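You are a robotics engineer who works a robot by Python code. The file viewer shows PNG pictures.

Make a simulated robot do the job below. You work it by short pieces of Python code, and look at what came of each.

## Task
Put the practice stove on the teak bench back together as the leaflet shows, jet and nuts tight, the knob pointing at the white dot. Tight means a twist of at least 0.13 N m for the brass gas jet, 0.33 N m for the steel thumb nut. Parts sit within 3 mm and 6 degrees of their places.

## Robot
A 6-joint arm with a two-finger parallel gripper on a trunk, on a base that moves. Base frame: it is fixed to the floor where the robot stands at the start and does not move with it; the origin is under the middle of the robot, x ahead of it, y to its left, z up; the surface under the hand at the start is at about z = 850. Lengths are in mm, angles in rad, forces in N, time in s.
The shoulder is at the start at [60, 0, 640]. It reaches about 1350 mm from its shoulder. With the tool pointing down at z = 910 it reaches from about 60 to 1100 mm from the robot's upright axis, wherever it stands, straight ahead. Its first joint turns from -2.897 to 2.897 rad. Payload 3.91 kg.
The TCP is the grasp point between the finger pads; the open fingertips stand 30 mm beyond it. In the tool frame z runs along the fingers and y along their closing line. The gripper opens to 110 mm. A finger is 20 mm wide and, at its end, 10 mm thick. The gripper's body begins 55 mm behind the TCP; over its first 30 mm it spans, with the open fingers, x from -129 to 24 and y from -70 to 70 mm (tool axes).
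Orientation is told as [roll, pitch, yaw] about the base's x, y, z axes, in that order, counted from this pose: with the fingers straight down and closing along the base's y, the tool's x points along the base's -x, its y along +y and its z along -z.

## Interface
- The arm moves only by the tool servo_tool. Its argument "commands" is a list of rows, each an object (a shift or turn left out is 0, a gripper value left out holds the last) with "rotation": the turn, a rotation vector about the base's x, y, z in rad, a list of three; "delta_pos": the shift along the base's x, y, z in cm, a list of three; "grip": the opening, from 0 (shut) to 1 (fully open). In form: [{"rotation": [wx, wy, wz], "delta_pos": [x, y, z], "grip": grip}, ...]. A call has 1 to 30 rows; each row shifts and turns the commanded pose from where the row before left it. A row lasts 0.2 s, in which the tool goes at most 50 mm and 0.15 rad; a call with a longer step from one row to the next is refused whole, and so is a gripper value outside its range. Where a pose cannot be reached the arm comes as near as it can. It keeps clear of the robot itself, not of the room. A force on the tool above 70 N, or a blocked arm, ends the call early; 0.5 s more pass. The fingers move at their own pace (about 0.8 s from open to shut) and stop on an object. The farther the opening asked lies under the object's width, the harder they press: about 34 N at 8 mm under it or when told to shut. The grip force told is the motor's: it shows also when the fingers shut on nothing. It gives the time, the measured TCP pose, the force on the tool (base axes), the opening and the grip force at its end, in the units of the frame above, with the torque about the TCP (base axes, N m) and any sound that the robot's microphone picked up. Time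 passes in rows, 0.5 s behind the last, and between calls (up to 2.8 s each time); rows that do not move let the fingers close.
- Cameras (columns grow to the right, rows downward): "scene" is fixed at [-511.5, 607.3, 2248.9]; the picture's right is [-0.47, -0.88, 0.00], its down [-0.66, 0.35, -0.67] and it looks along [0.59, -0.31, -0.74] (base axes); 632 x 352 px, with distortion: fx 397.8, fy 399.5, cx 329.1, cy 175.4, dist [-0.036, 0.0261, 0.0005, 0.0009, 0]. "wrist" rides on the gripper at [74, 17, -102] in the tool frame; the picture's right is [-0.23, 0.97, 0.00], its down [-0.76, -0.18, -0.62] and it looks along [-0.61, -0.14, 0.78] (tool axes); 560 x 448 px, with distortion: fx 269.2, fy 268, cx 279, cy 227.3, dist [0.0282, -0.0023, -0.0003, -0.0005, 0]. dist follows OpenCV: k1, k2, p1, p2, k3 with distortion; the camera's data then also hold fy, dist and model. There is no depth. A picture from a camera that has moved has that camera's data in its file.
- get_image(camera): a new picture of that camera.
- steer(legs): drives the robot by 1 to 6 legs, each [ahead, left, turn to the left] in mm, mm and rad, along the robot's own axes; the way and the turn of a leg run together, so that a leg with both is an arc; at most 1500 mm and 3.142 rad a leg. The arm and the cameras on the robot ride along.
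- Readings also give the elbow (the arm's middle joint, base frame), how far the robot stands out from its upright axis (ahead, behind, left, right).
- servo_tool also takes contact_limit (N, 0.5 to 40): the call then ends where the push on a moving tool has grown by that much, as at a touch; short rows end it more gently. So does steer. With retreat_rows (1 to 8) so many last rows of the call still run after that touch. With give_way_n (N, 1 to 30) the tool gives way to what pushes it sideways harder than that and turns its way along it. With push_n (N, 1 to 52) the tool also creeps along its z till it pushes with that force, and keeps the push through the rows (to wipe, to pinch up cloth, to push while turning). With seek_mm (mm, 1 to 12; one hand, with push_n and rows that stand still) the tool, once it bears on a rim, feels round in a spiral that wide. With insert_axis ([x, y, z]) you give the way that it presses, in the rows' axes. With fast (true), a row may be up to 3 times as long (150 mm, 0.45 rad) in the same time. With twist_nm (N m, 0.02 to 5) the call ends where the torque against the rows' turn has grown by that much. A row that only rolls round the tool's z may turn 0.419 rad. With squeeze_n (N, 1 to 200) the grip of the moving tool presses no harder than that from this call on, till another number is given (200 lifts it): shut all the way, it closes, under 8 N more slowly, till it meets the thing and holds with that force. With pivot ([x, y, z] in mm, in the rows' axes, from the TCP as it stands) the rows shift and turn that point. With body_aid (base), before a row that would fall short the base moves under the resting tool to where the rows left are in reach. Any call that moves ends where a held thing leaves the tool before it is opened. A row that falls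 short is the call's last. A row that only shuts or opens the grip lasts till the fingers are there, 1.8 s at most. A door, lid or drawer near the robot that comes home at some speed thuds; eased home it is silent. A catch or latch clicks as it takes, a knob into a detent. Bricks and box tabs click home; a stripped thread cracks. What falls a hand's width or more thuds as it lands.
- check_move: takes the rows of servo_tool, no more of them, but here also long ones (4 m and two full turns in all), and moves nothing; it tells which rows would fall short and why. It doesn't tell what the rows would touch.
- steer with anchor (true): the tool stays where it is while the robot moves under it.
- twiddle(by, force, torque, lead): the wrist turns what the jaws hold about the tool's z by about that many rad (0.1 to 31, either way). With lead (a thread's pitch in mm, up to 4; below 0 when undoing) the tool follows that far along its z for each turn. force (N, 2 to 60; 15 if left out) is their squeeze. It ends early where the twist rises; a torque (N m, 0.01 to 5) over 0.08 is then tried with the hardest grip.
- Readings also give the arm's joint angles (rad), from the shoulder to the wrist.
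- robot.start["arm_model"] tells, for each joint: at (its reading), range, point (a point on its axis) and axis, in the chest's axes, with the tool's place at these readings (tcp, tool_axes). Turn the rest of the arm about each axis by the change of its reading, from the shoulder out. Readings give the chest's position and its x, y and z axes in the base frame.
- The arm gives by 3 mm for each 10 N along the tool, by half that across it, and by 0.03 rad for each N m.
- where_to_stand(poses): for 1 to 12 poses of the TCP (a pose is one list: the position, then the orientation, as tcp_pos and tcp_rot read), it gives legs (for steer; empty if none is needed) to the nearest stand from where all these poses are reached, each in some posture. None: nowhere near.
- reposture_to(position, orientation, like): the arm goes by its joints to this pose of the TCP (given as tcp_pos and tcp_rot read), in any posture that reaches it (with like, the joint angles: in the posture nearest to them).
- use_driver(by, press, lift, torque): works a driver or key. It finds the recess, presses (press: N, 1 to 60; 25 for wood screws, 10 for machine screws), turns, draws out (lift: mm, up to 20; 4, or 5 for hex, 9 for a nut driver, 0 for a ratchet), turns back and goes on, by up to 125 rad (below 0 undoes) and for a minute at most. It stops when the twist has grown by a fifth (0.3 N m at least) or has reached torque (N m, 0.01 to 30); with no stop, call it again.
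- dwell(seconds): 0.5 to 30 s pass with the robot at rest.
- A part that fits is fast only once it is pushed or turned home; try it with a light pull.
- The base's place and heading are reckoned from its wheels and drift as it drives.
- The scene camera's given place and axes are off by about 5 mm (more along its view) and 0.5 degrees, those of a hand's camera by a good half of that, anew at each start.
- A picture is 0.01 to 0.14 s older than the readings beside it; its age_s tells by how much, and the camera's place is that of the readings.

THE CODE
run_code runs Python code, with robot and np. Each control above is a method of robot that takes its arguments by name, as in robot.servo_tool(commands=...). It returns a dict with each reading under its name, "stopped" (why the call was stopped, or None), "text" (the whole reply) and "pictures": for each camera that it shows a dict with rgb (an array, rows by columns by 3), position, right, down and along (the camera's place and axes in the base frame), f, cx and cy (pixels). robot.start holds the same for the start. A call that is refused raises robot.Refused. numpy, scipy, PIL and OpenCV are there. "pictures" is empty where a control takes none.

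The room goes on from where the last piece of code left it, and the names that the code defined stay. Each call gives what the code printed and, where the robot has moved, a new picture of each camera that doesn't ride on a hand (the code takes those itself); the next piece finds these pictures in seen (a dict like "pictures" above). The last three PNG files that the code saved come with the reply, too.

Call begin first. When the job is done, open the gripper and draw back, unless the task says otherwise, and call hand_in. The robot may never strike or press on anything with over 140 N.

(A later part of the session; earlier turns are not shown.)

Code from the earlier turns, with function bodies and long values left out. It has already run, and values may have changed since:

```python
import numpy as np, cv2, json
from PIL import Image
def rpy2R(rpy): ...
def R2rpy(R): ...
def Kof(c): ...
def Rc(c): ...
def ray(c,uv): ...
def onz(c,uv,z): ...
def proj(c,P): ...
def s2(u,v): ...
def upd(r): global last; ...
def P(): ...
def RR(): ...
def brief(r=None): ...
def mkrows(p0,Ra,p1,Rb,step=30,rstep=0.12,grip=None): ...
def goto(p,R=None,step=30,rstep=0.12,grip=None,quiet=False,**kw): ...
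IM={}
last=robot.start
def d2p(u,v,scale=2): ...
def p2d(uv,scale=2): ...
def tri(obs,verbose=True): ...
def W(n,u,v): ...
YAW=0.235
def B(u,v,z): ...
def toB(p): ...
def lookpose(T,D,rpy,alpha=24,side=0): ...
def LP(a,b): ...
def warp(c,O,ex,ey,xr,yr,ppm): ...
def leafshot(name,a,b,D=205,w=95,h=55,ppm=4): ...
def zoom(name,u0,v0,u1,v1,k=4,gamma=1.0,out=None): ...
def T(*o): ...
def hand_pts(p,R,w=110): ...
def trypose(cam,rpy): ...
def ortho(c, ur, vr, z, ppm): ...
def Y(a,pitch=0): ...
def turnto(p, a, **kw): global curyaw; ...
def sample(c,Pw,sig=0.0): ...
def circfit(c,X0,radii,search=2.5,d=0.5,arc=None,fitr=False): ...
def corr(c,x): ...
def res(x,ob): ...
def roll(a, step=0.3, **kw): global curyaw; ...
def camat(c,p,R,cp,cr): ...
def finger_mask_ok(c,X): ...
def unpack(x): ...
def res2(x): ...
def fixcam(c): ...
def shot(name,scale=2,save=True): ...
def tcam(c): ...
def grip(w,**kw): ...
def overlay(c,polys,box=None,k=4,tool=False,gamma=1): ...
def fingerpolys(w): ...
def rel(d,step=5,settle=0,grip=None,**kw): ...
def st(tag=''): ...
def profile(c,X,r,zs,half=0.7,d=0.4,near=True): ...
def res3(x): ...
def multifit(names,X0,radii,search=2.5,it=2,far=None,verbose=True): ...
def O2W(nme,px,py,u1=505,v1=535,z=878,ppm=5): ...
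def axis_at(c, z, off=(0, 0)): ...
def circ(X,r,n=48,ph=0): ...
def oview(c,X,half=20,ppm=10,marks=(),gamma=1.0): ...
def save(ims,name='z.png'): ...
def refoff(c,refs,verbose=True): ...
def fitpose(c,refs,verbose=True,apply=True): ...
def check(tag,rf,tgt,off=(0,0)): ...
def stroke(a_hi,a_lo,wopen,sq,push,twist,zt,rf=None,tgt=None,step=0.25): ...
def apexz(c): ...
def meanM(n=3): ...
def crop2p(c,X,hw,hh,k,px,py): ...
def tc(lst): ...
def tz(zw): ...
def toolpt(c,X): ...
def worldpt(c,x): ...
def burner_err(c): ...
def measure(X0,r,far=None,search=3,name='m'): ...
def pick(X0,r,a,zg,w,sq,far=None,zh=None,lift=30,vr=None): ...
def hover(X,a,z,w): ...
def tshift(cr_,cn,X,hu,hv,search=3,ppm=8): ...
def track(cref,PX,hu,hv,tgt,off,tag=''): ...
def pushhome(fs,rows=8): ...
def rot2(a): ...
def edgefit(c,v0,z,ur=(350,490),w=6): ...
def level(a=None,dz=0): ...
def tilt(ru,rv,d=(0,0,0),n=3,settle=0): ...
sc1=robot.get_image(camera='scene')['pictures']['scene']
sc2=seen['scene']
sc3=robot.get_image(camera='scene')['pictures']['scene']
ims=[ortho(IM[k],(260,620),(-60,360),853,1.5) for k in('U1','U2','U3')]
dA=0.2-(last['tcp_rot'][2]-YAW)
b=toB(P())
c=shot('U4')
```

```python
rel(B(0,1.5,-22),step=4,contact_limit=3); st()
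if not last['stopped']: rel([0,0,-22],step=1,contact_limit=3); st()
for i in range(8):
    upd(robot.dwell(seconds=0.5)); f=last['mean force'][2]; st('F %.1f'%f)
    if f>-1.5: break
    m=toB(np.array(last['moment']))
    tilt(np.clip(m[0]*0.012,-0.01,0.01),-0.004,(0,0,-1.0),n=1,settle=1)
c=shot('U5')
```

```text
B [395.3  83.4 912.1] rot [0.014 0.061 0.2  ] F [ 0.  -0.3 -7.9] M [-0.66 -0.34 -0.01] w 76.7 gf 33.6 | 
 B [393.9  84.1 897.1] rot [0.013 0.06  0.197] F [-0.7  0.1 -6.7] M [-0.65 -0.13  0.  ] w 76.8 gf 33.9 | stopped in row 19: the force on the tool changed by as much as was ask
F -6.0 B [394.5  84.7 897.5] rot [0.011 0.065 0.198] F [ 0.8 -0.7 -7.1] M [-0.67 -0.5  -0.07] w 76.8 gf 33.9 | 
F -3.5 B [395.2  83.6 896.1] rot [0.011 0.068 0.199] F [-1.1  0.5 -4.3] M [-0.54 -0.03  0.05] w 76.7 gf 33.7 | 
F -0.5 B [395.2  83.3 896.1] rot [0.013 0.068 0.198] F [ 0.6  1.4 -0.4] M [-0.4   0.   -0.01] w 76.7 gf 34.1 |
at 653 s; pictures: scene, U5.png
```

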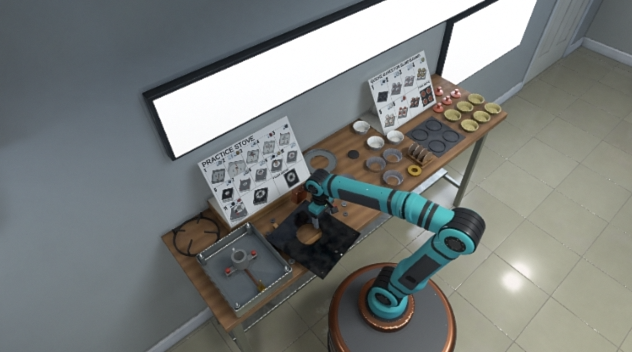

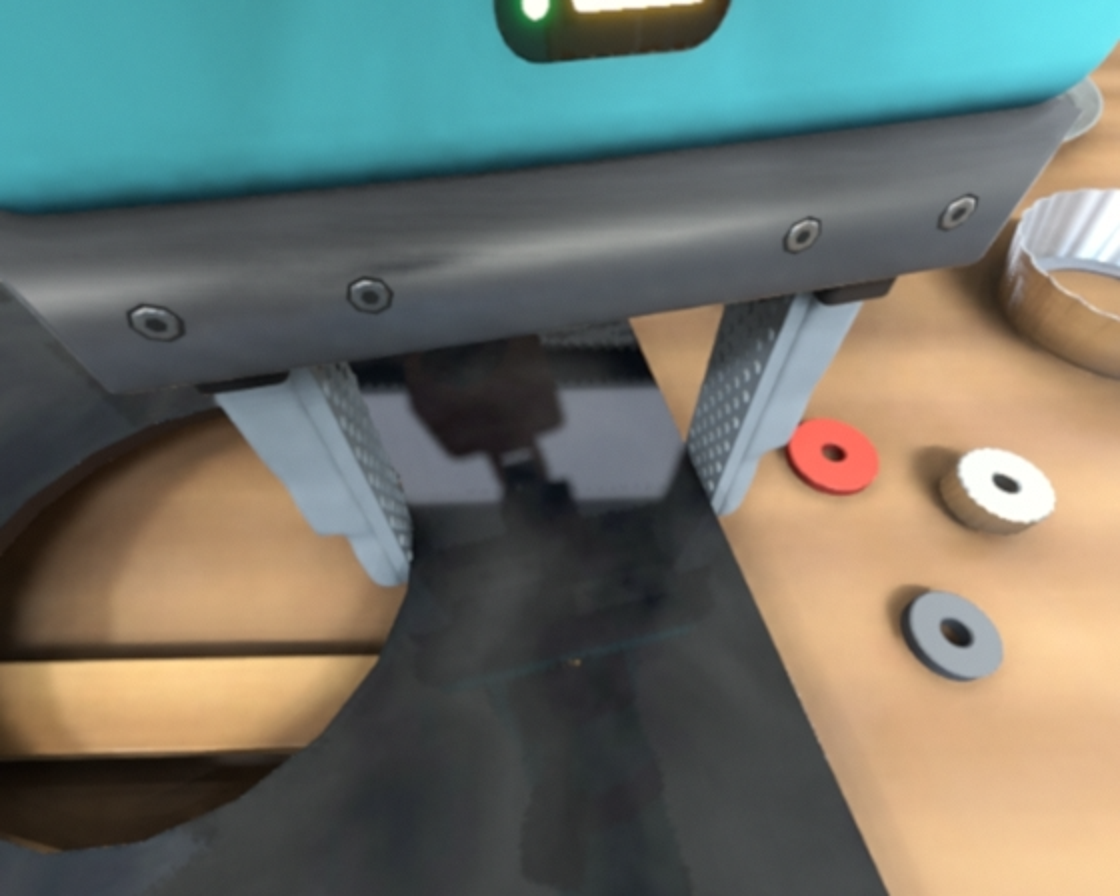

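```python
tilt(-0.012,0,(0,0,0),n=2,settle=2); st(); grip(88); st('open'); rel([0,0,60],step=6); 
goto(B(430,230,1080),Y(0,0.12),grip=1.0); curyaw=0; upd(robot.dwell(seconds=0.5)); shot('V0')
```

```text
B [395.2  83.6 896.1] rot [0.011 0.068 0.199] F [-0.4 -0.2  0.3] M [ 0.26 -0.23  0.03] w 76.7 gf 33.9 | 
open B [395.3  83.4 896.3] rot [0.009 0.071 0.199] F [ 0.  -0.3  0.5] M [ 0.01 -0.02 -0.03] w 87.9 gf 0.1 | 
t 659.8 pos [365.3, 322.3, 1081.0] rot [-0.001, 0.124, 0.238] F [0.8, 0.4, 0.4] M [0.01, 0.03, 0.04] w 109.8 gf 0.1 stop None {}
at 660 s; pictures: scene, V0.png
```

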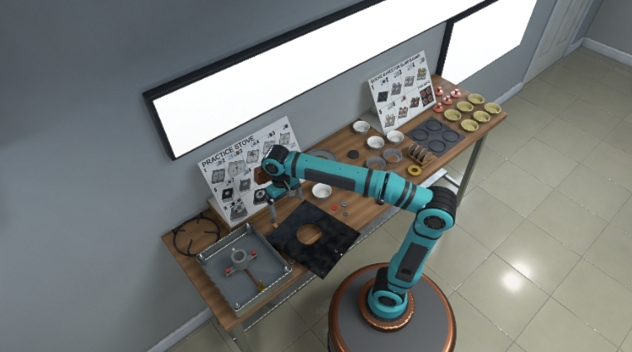

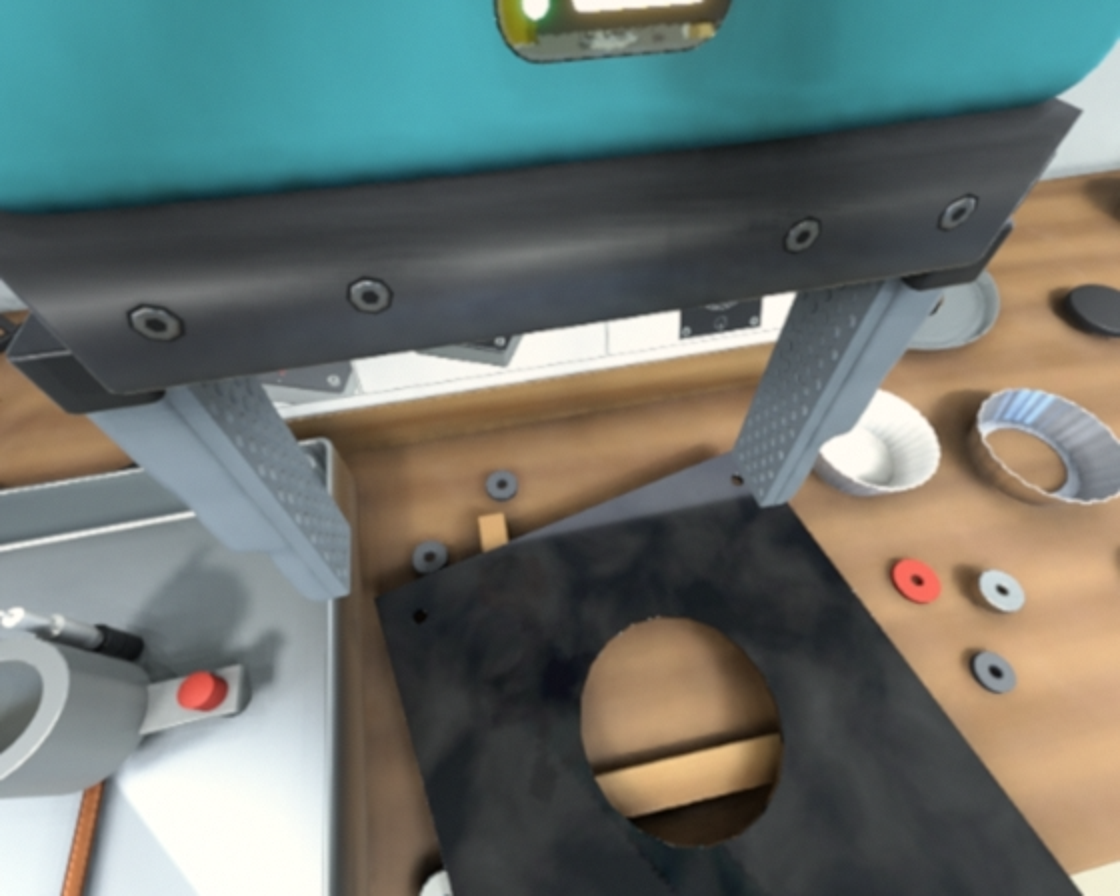

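```python
turnto(B(450,330,1100),np.pi/2); turnto(B(580,400,1100),np.pi/2); upd(robot.dwell(seconds=0.5)); shot('V1')
turnto(B(480,620,1100),np.pi/2); turnto(B(480,620,1100),-1.2);upd(robot.dwell(seconds=0.5)); shot('V2')
```

```text
at 673 s; pictures: scene, V1.png, V2.png
```

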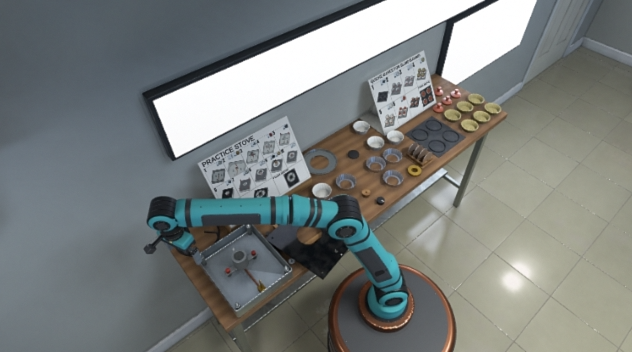

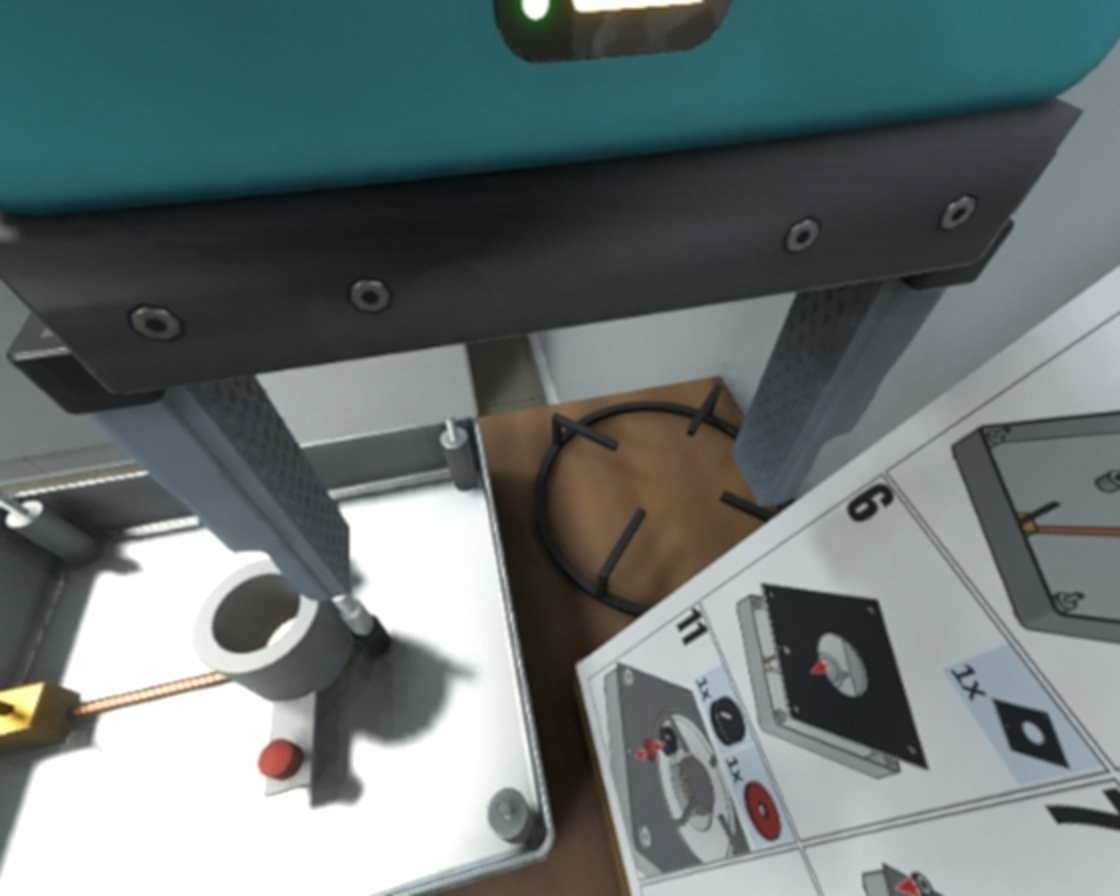

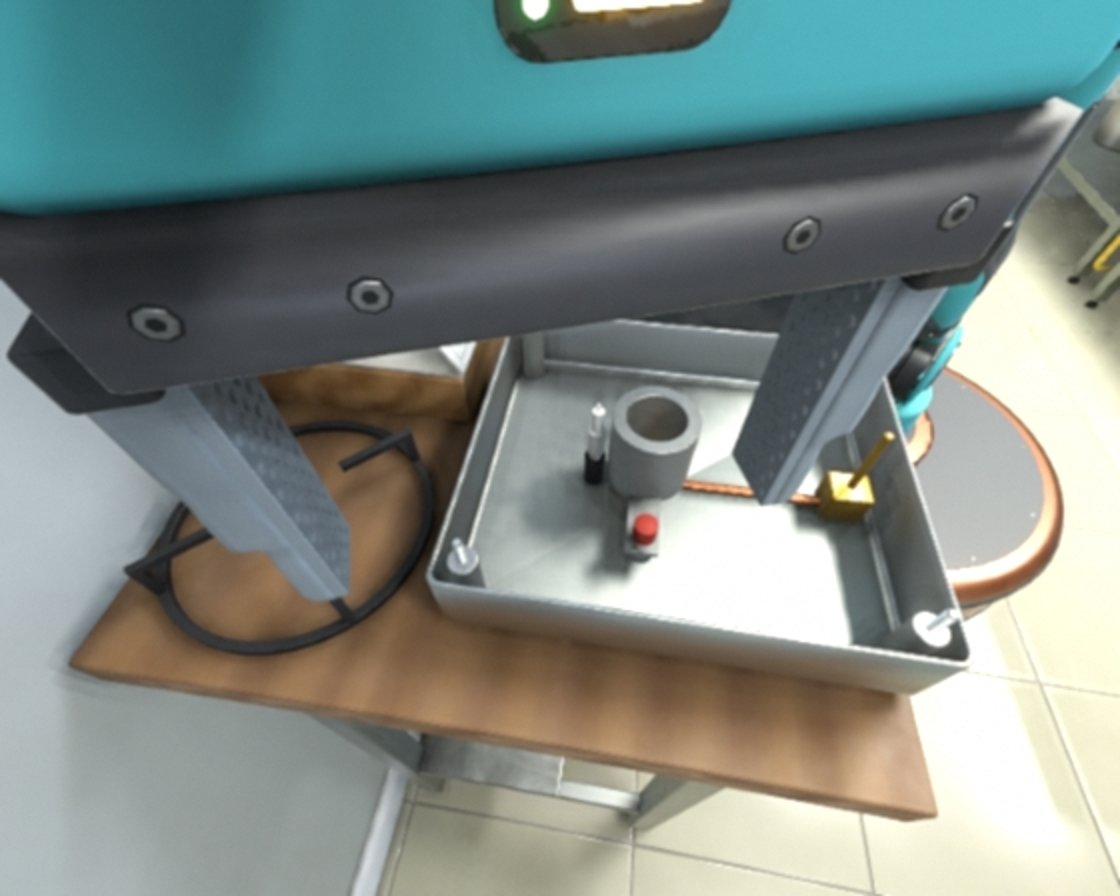

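```python
turnto(B(420,300,1120),0); turnto(B(420,-100,1120),0)
for i,v_ in enumerate((-450,-720,-1000)):
    goto(B(380,v_,1130),Y(0,0.15),quiet=True); upd(robot.dwell(seconds=0.5)); shot(f'V{3+i}'); st()
```

```text
B [ 380.4 -452.9 1130.5] rot [-0.001  0.151  0.003] F [-0.4 -0.2 -0.2] M [-0.01  0.   -0.02] w 109.8 gf 0.1 | 
 B [ 380.5 -718.6 1128.5] rot [0.006 0.148 0.002] F [-0.1  0.6 -0.3] M [0.01 0.03 0.01] w 109.8 gf 0.2 | 
 B [ 382.4 -831.3 1128.7] rot [-0.004  0.146  0.001] F [ 0.2 -0.3  0.7] M [ 0.02 -0.   -0.01] w 109.8 gf 0.0 |
at 689 s; pictures: scene, V3.png, V4.png, V5.png
```

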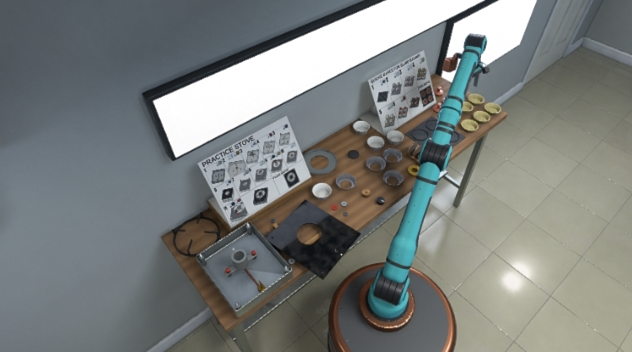

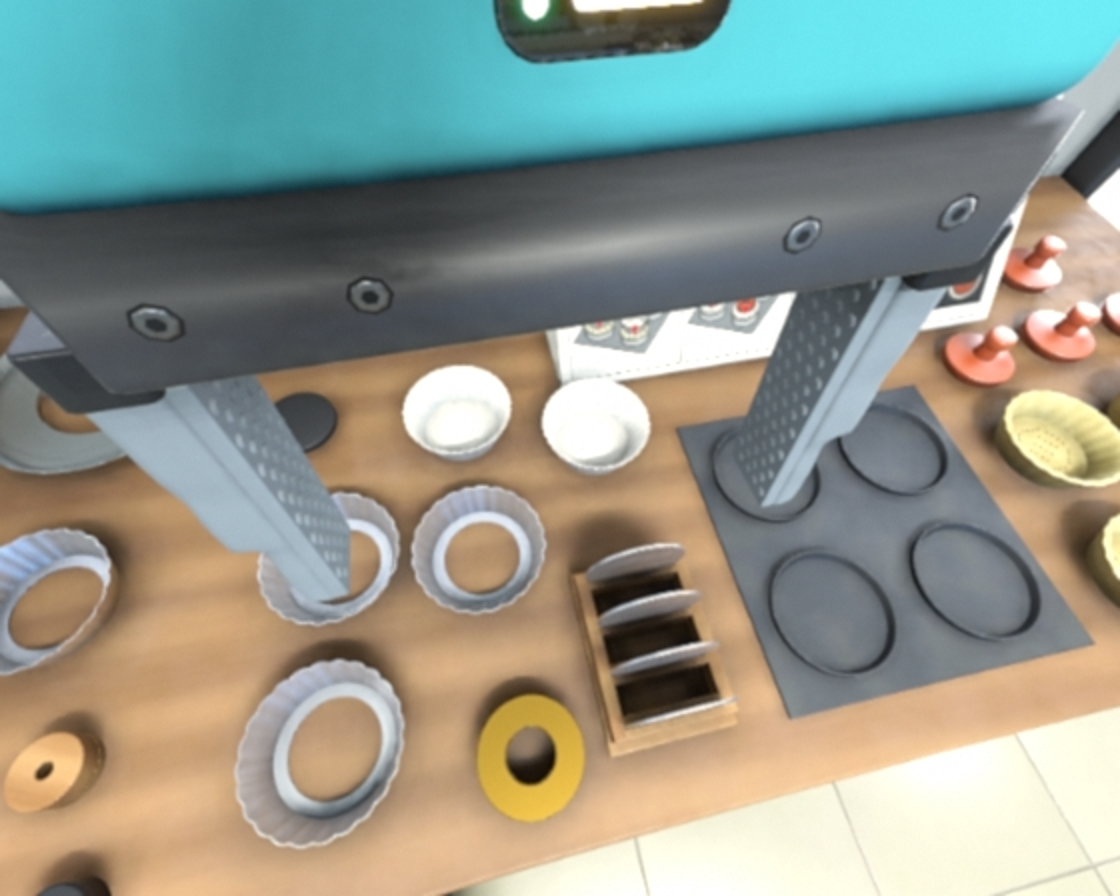

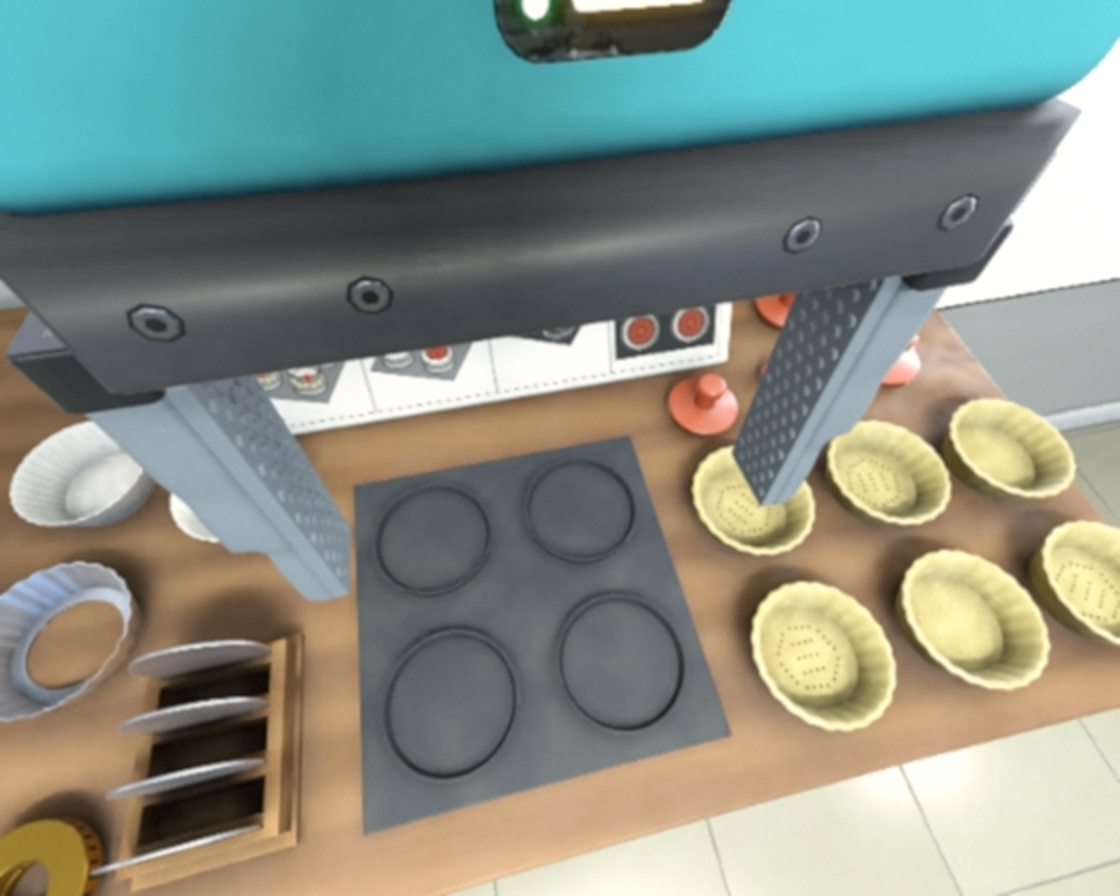

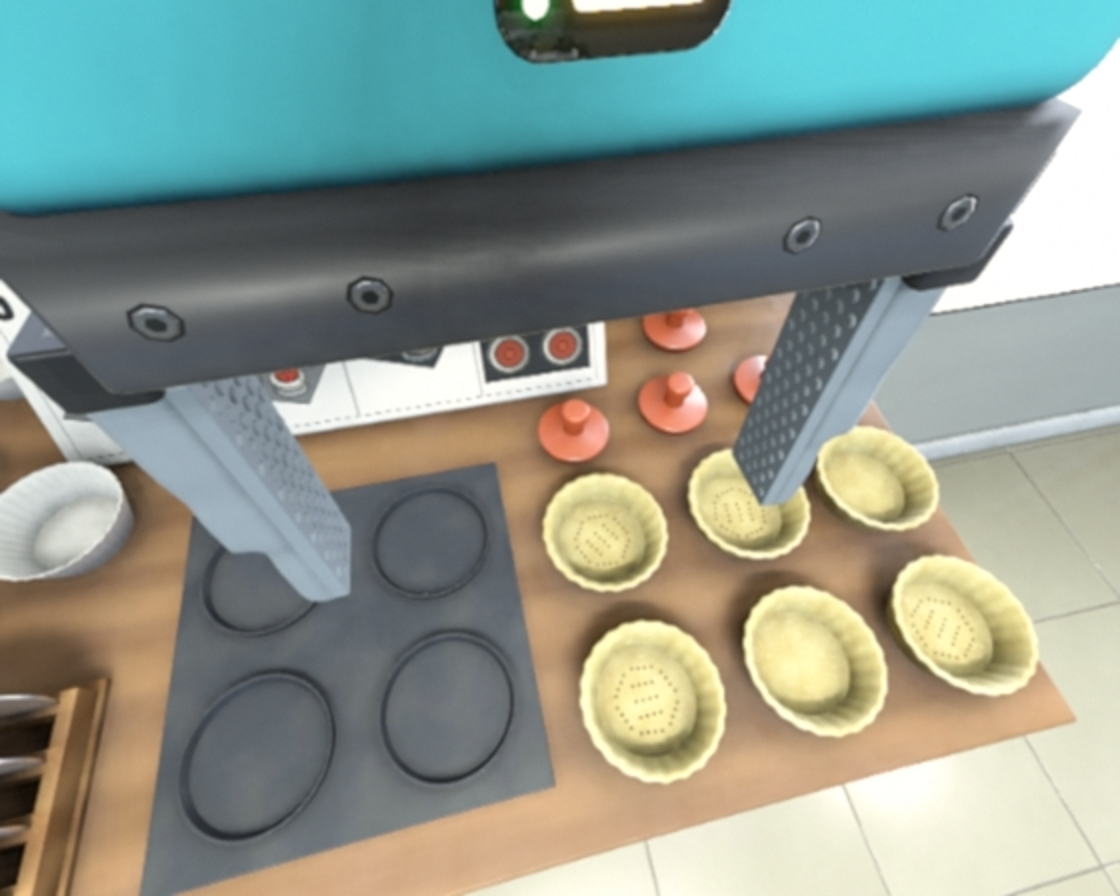

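```python
Image.fromarray(seen['scene']['rgb']).crop((280,60,520,240)).resize((1680,1260),Image.BICUBIC).save('s.png')
goto(B(400,-400,1130),Y(0),quiet=True); turnto(B(500,-280,1080),np.pi/2); turnto(B(680,-260,1060),np.pi/2); upd(robot.dwell(seconds=0.5)); shot('V6')
turnto(B(560,-260,1060),np.pi/2); turnto(B(540,-260,1060),-np.pi/2); turnto(B(680,-260,1060),-np.pi/2); upd(robot.dwell(seconds=0.5)); shot('V7')
```

```text
at 708 s; pictures: scene, s.png, V6.png, V7.png
```

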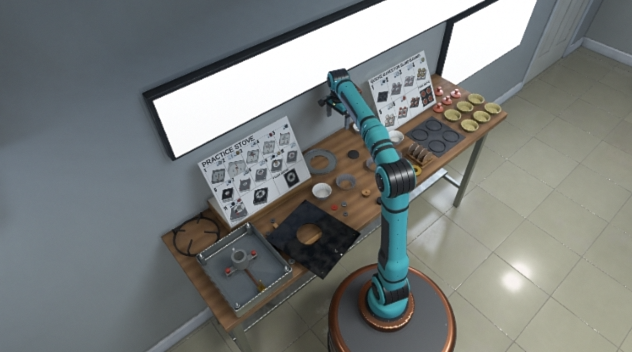

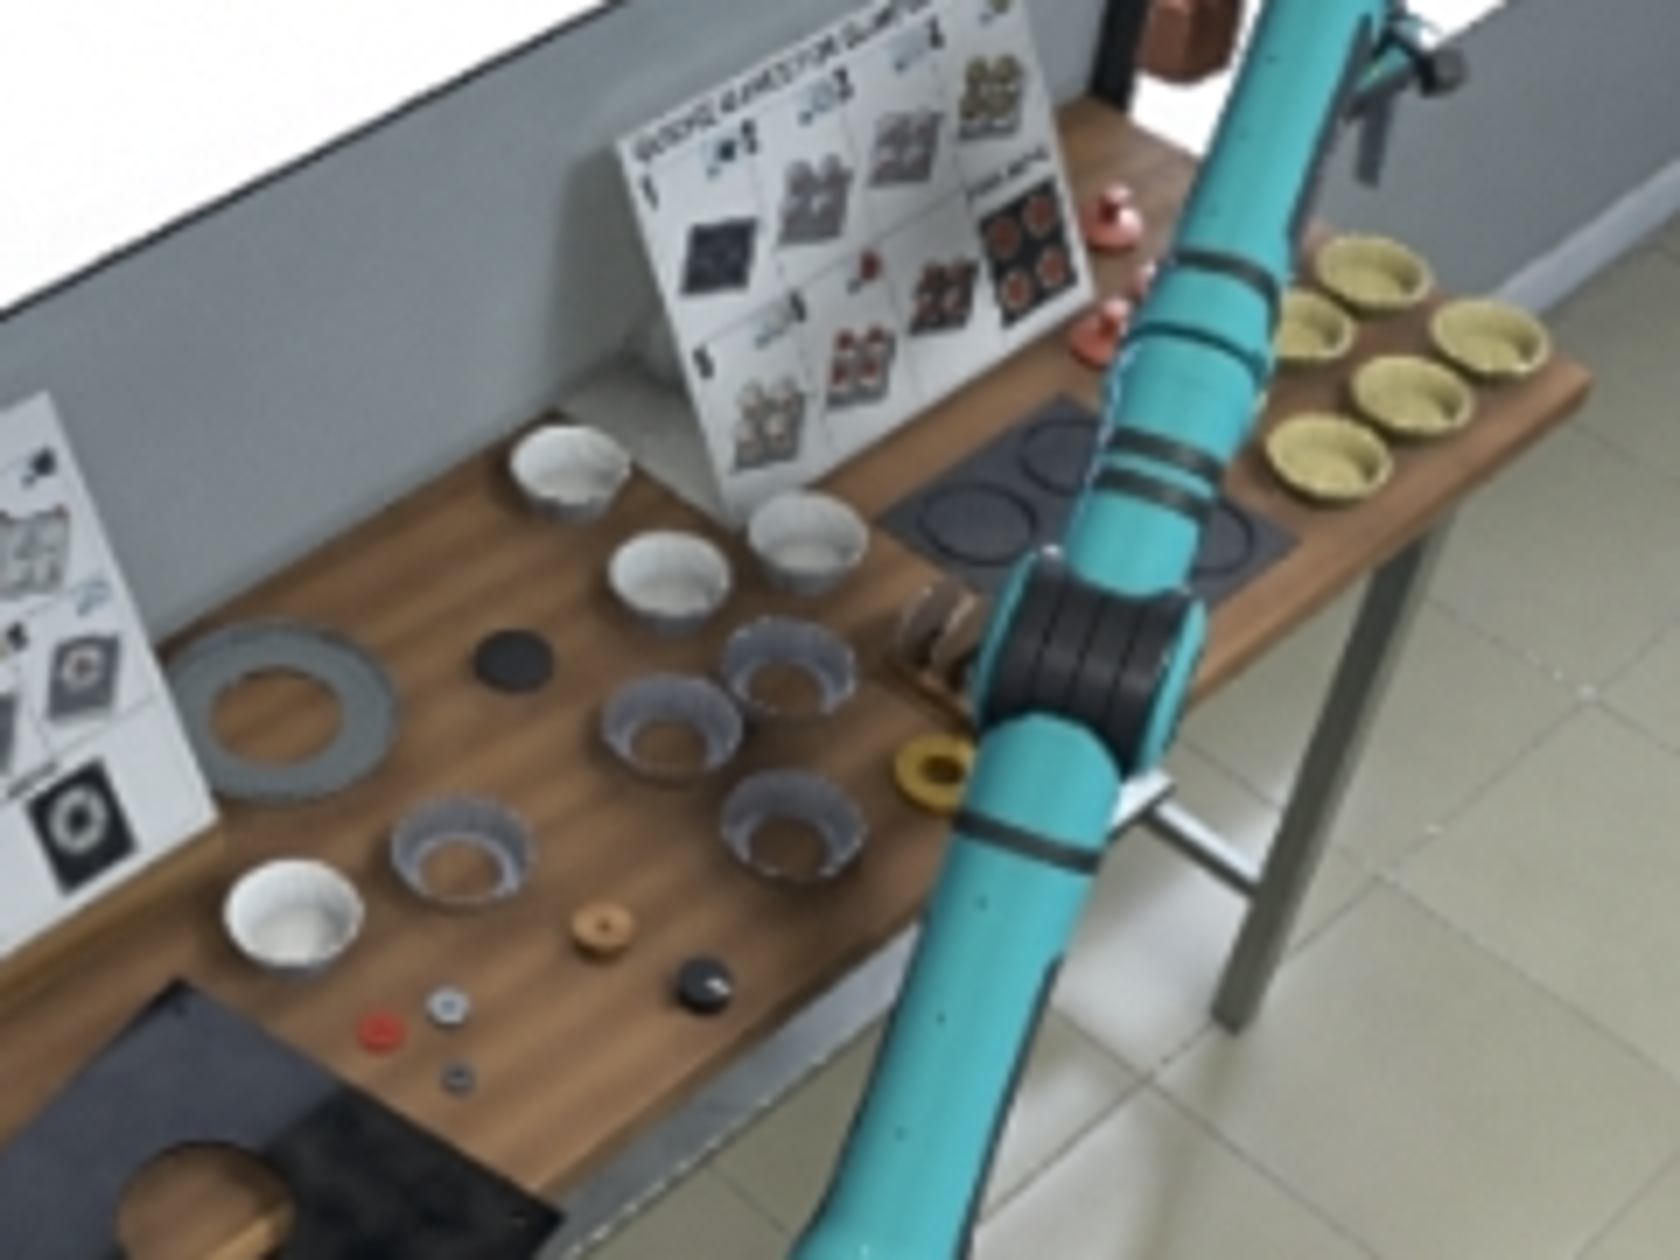

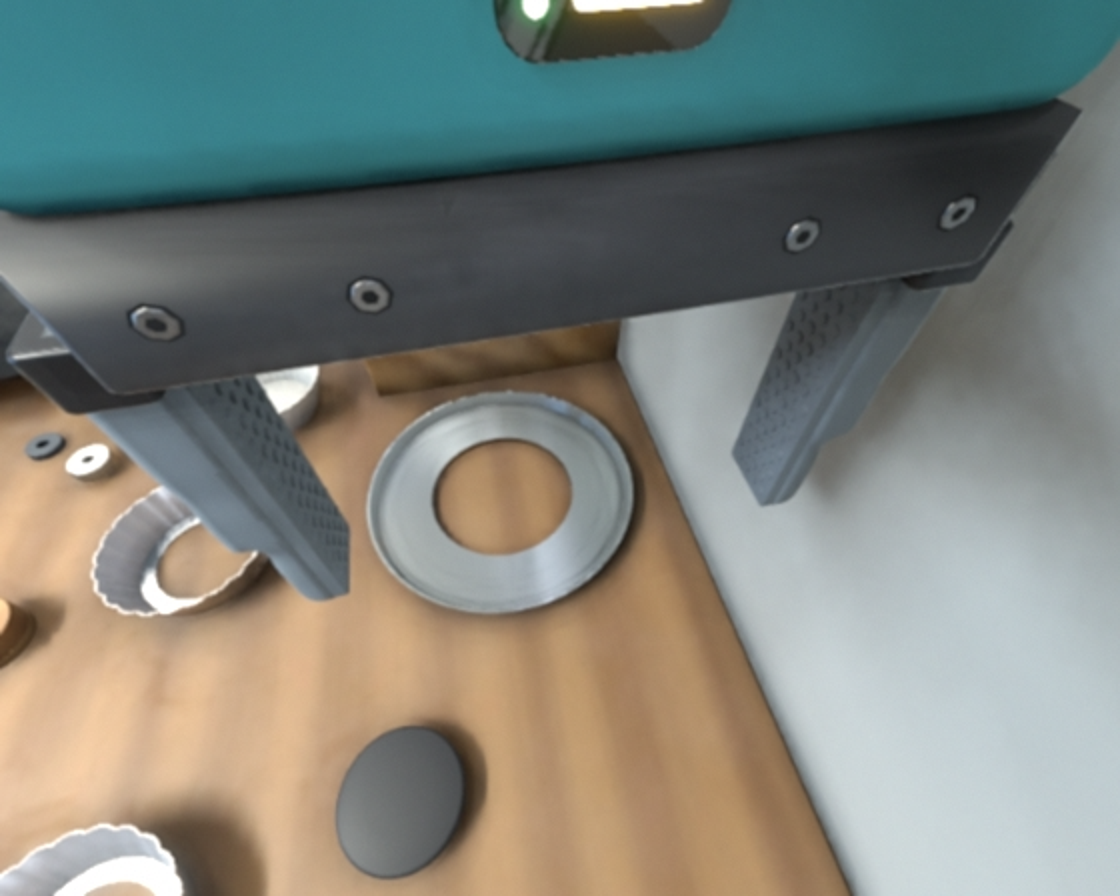

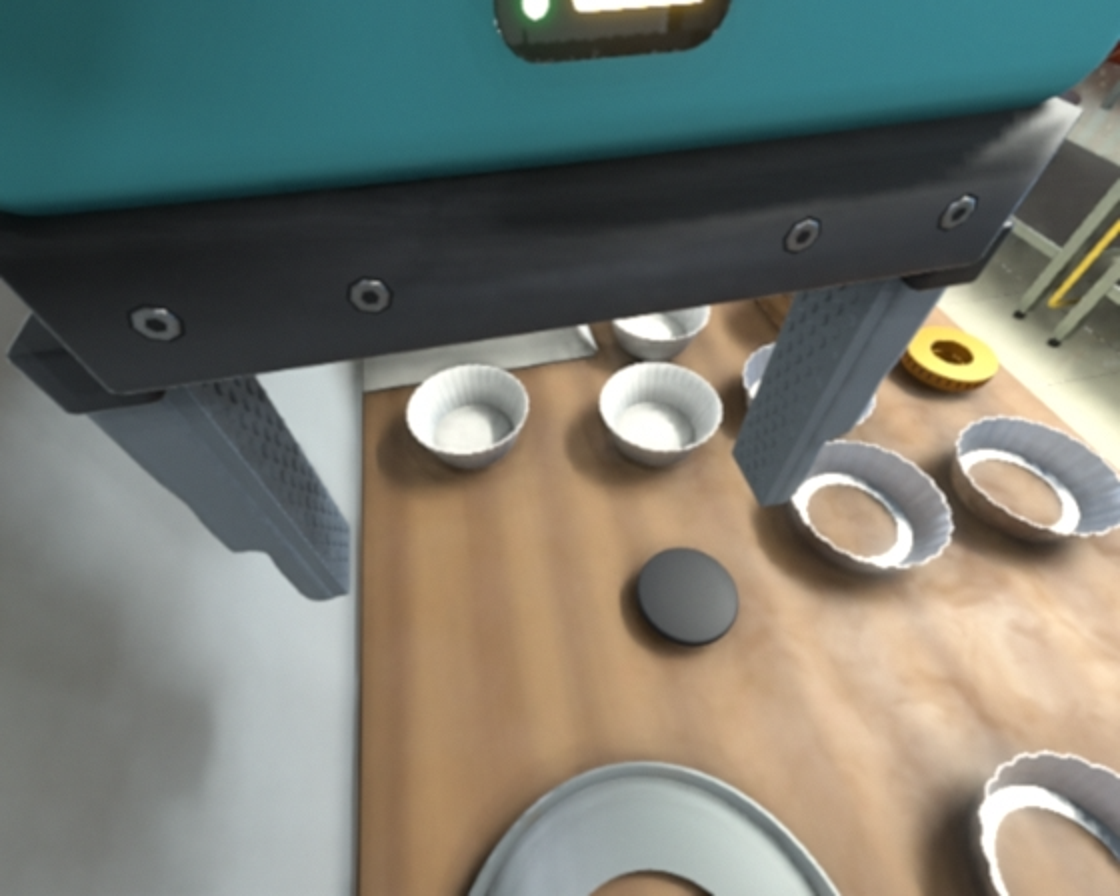

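```python
Image.fromarray(seen['scene']['rgb']).crop((140,180,400,352)).resize((1820,1204),Image.BICUBIC).save('s.png')
a=zoom('U1',860,240,1120,800,5,0.8); b=zoom('U3',860,240,1120,800,5,0.8); save([a,b])
a=zoom('q6',330,460,780,620,8,0.4);b=zoom('q8',330,420,780,600,8,0.4);c_=zoom('q7',440,420,890,580,8,0.4)
Image.fromarray(np.vstack([a,b,c_])).save('z2.png')
```

```text
at 708 s; pictures: s.png, z.png, z2.png
```

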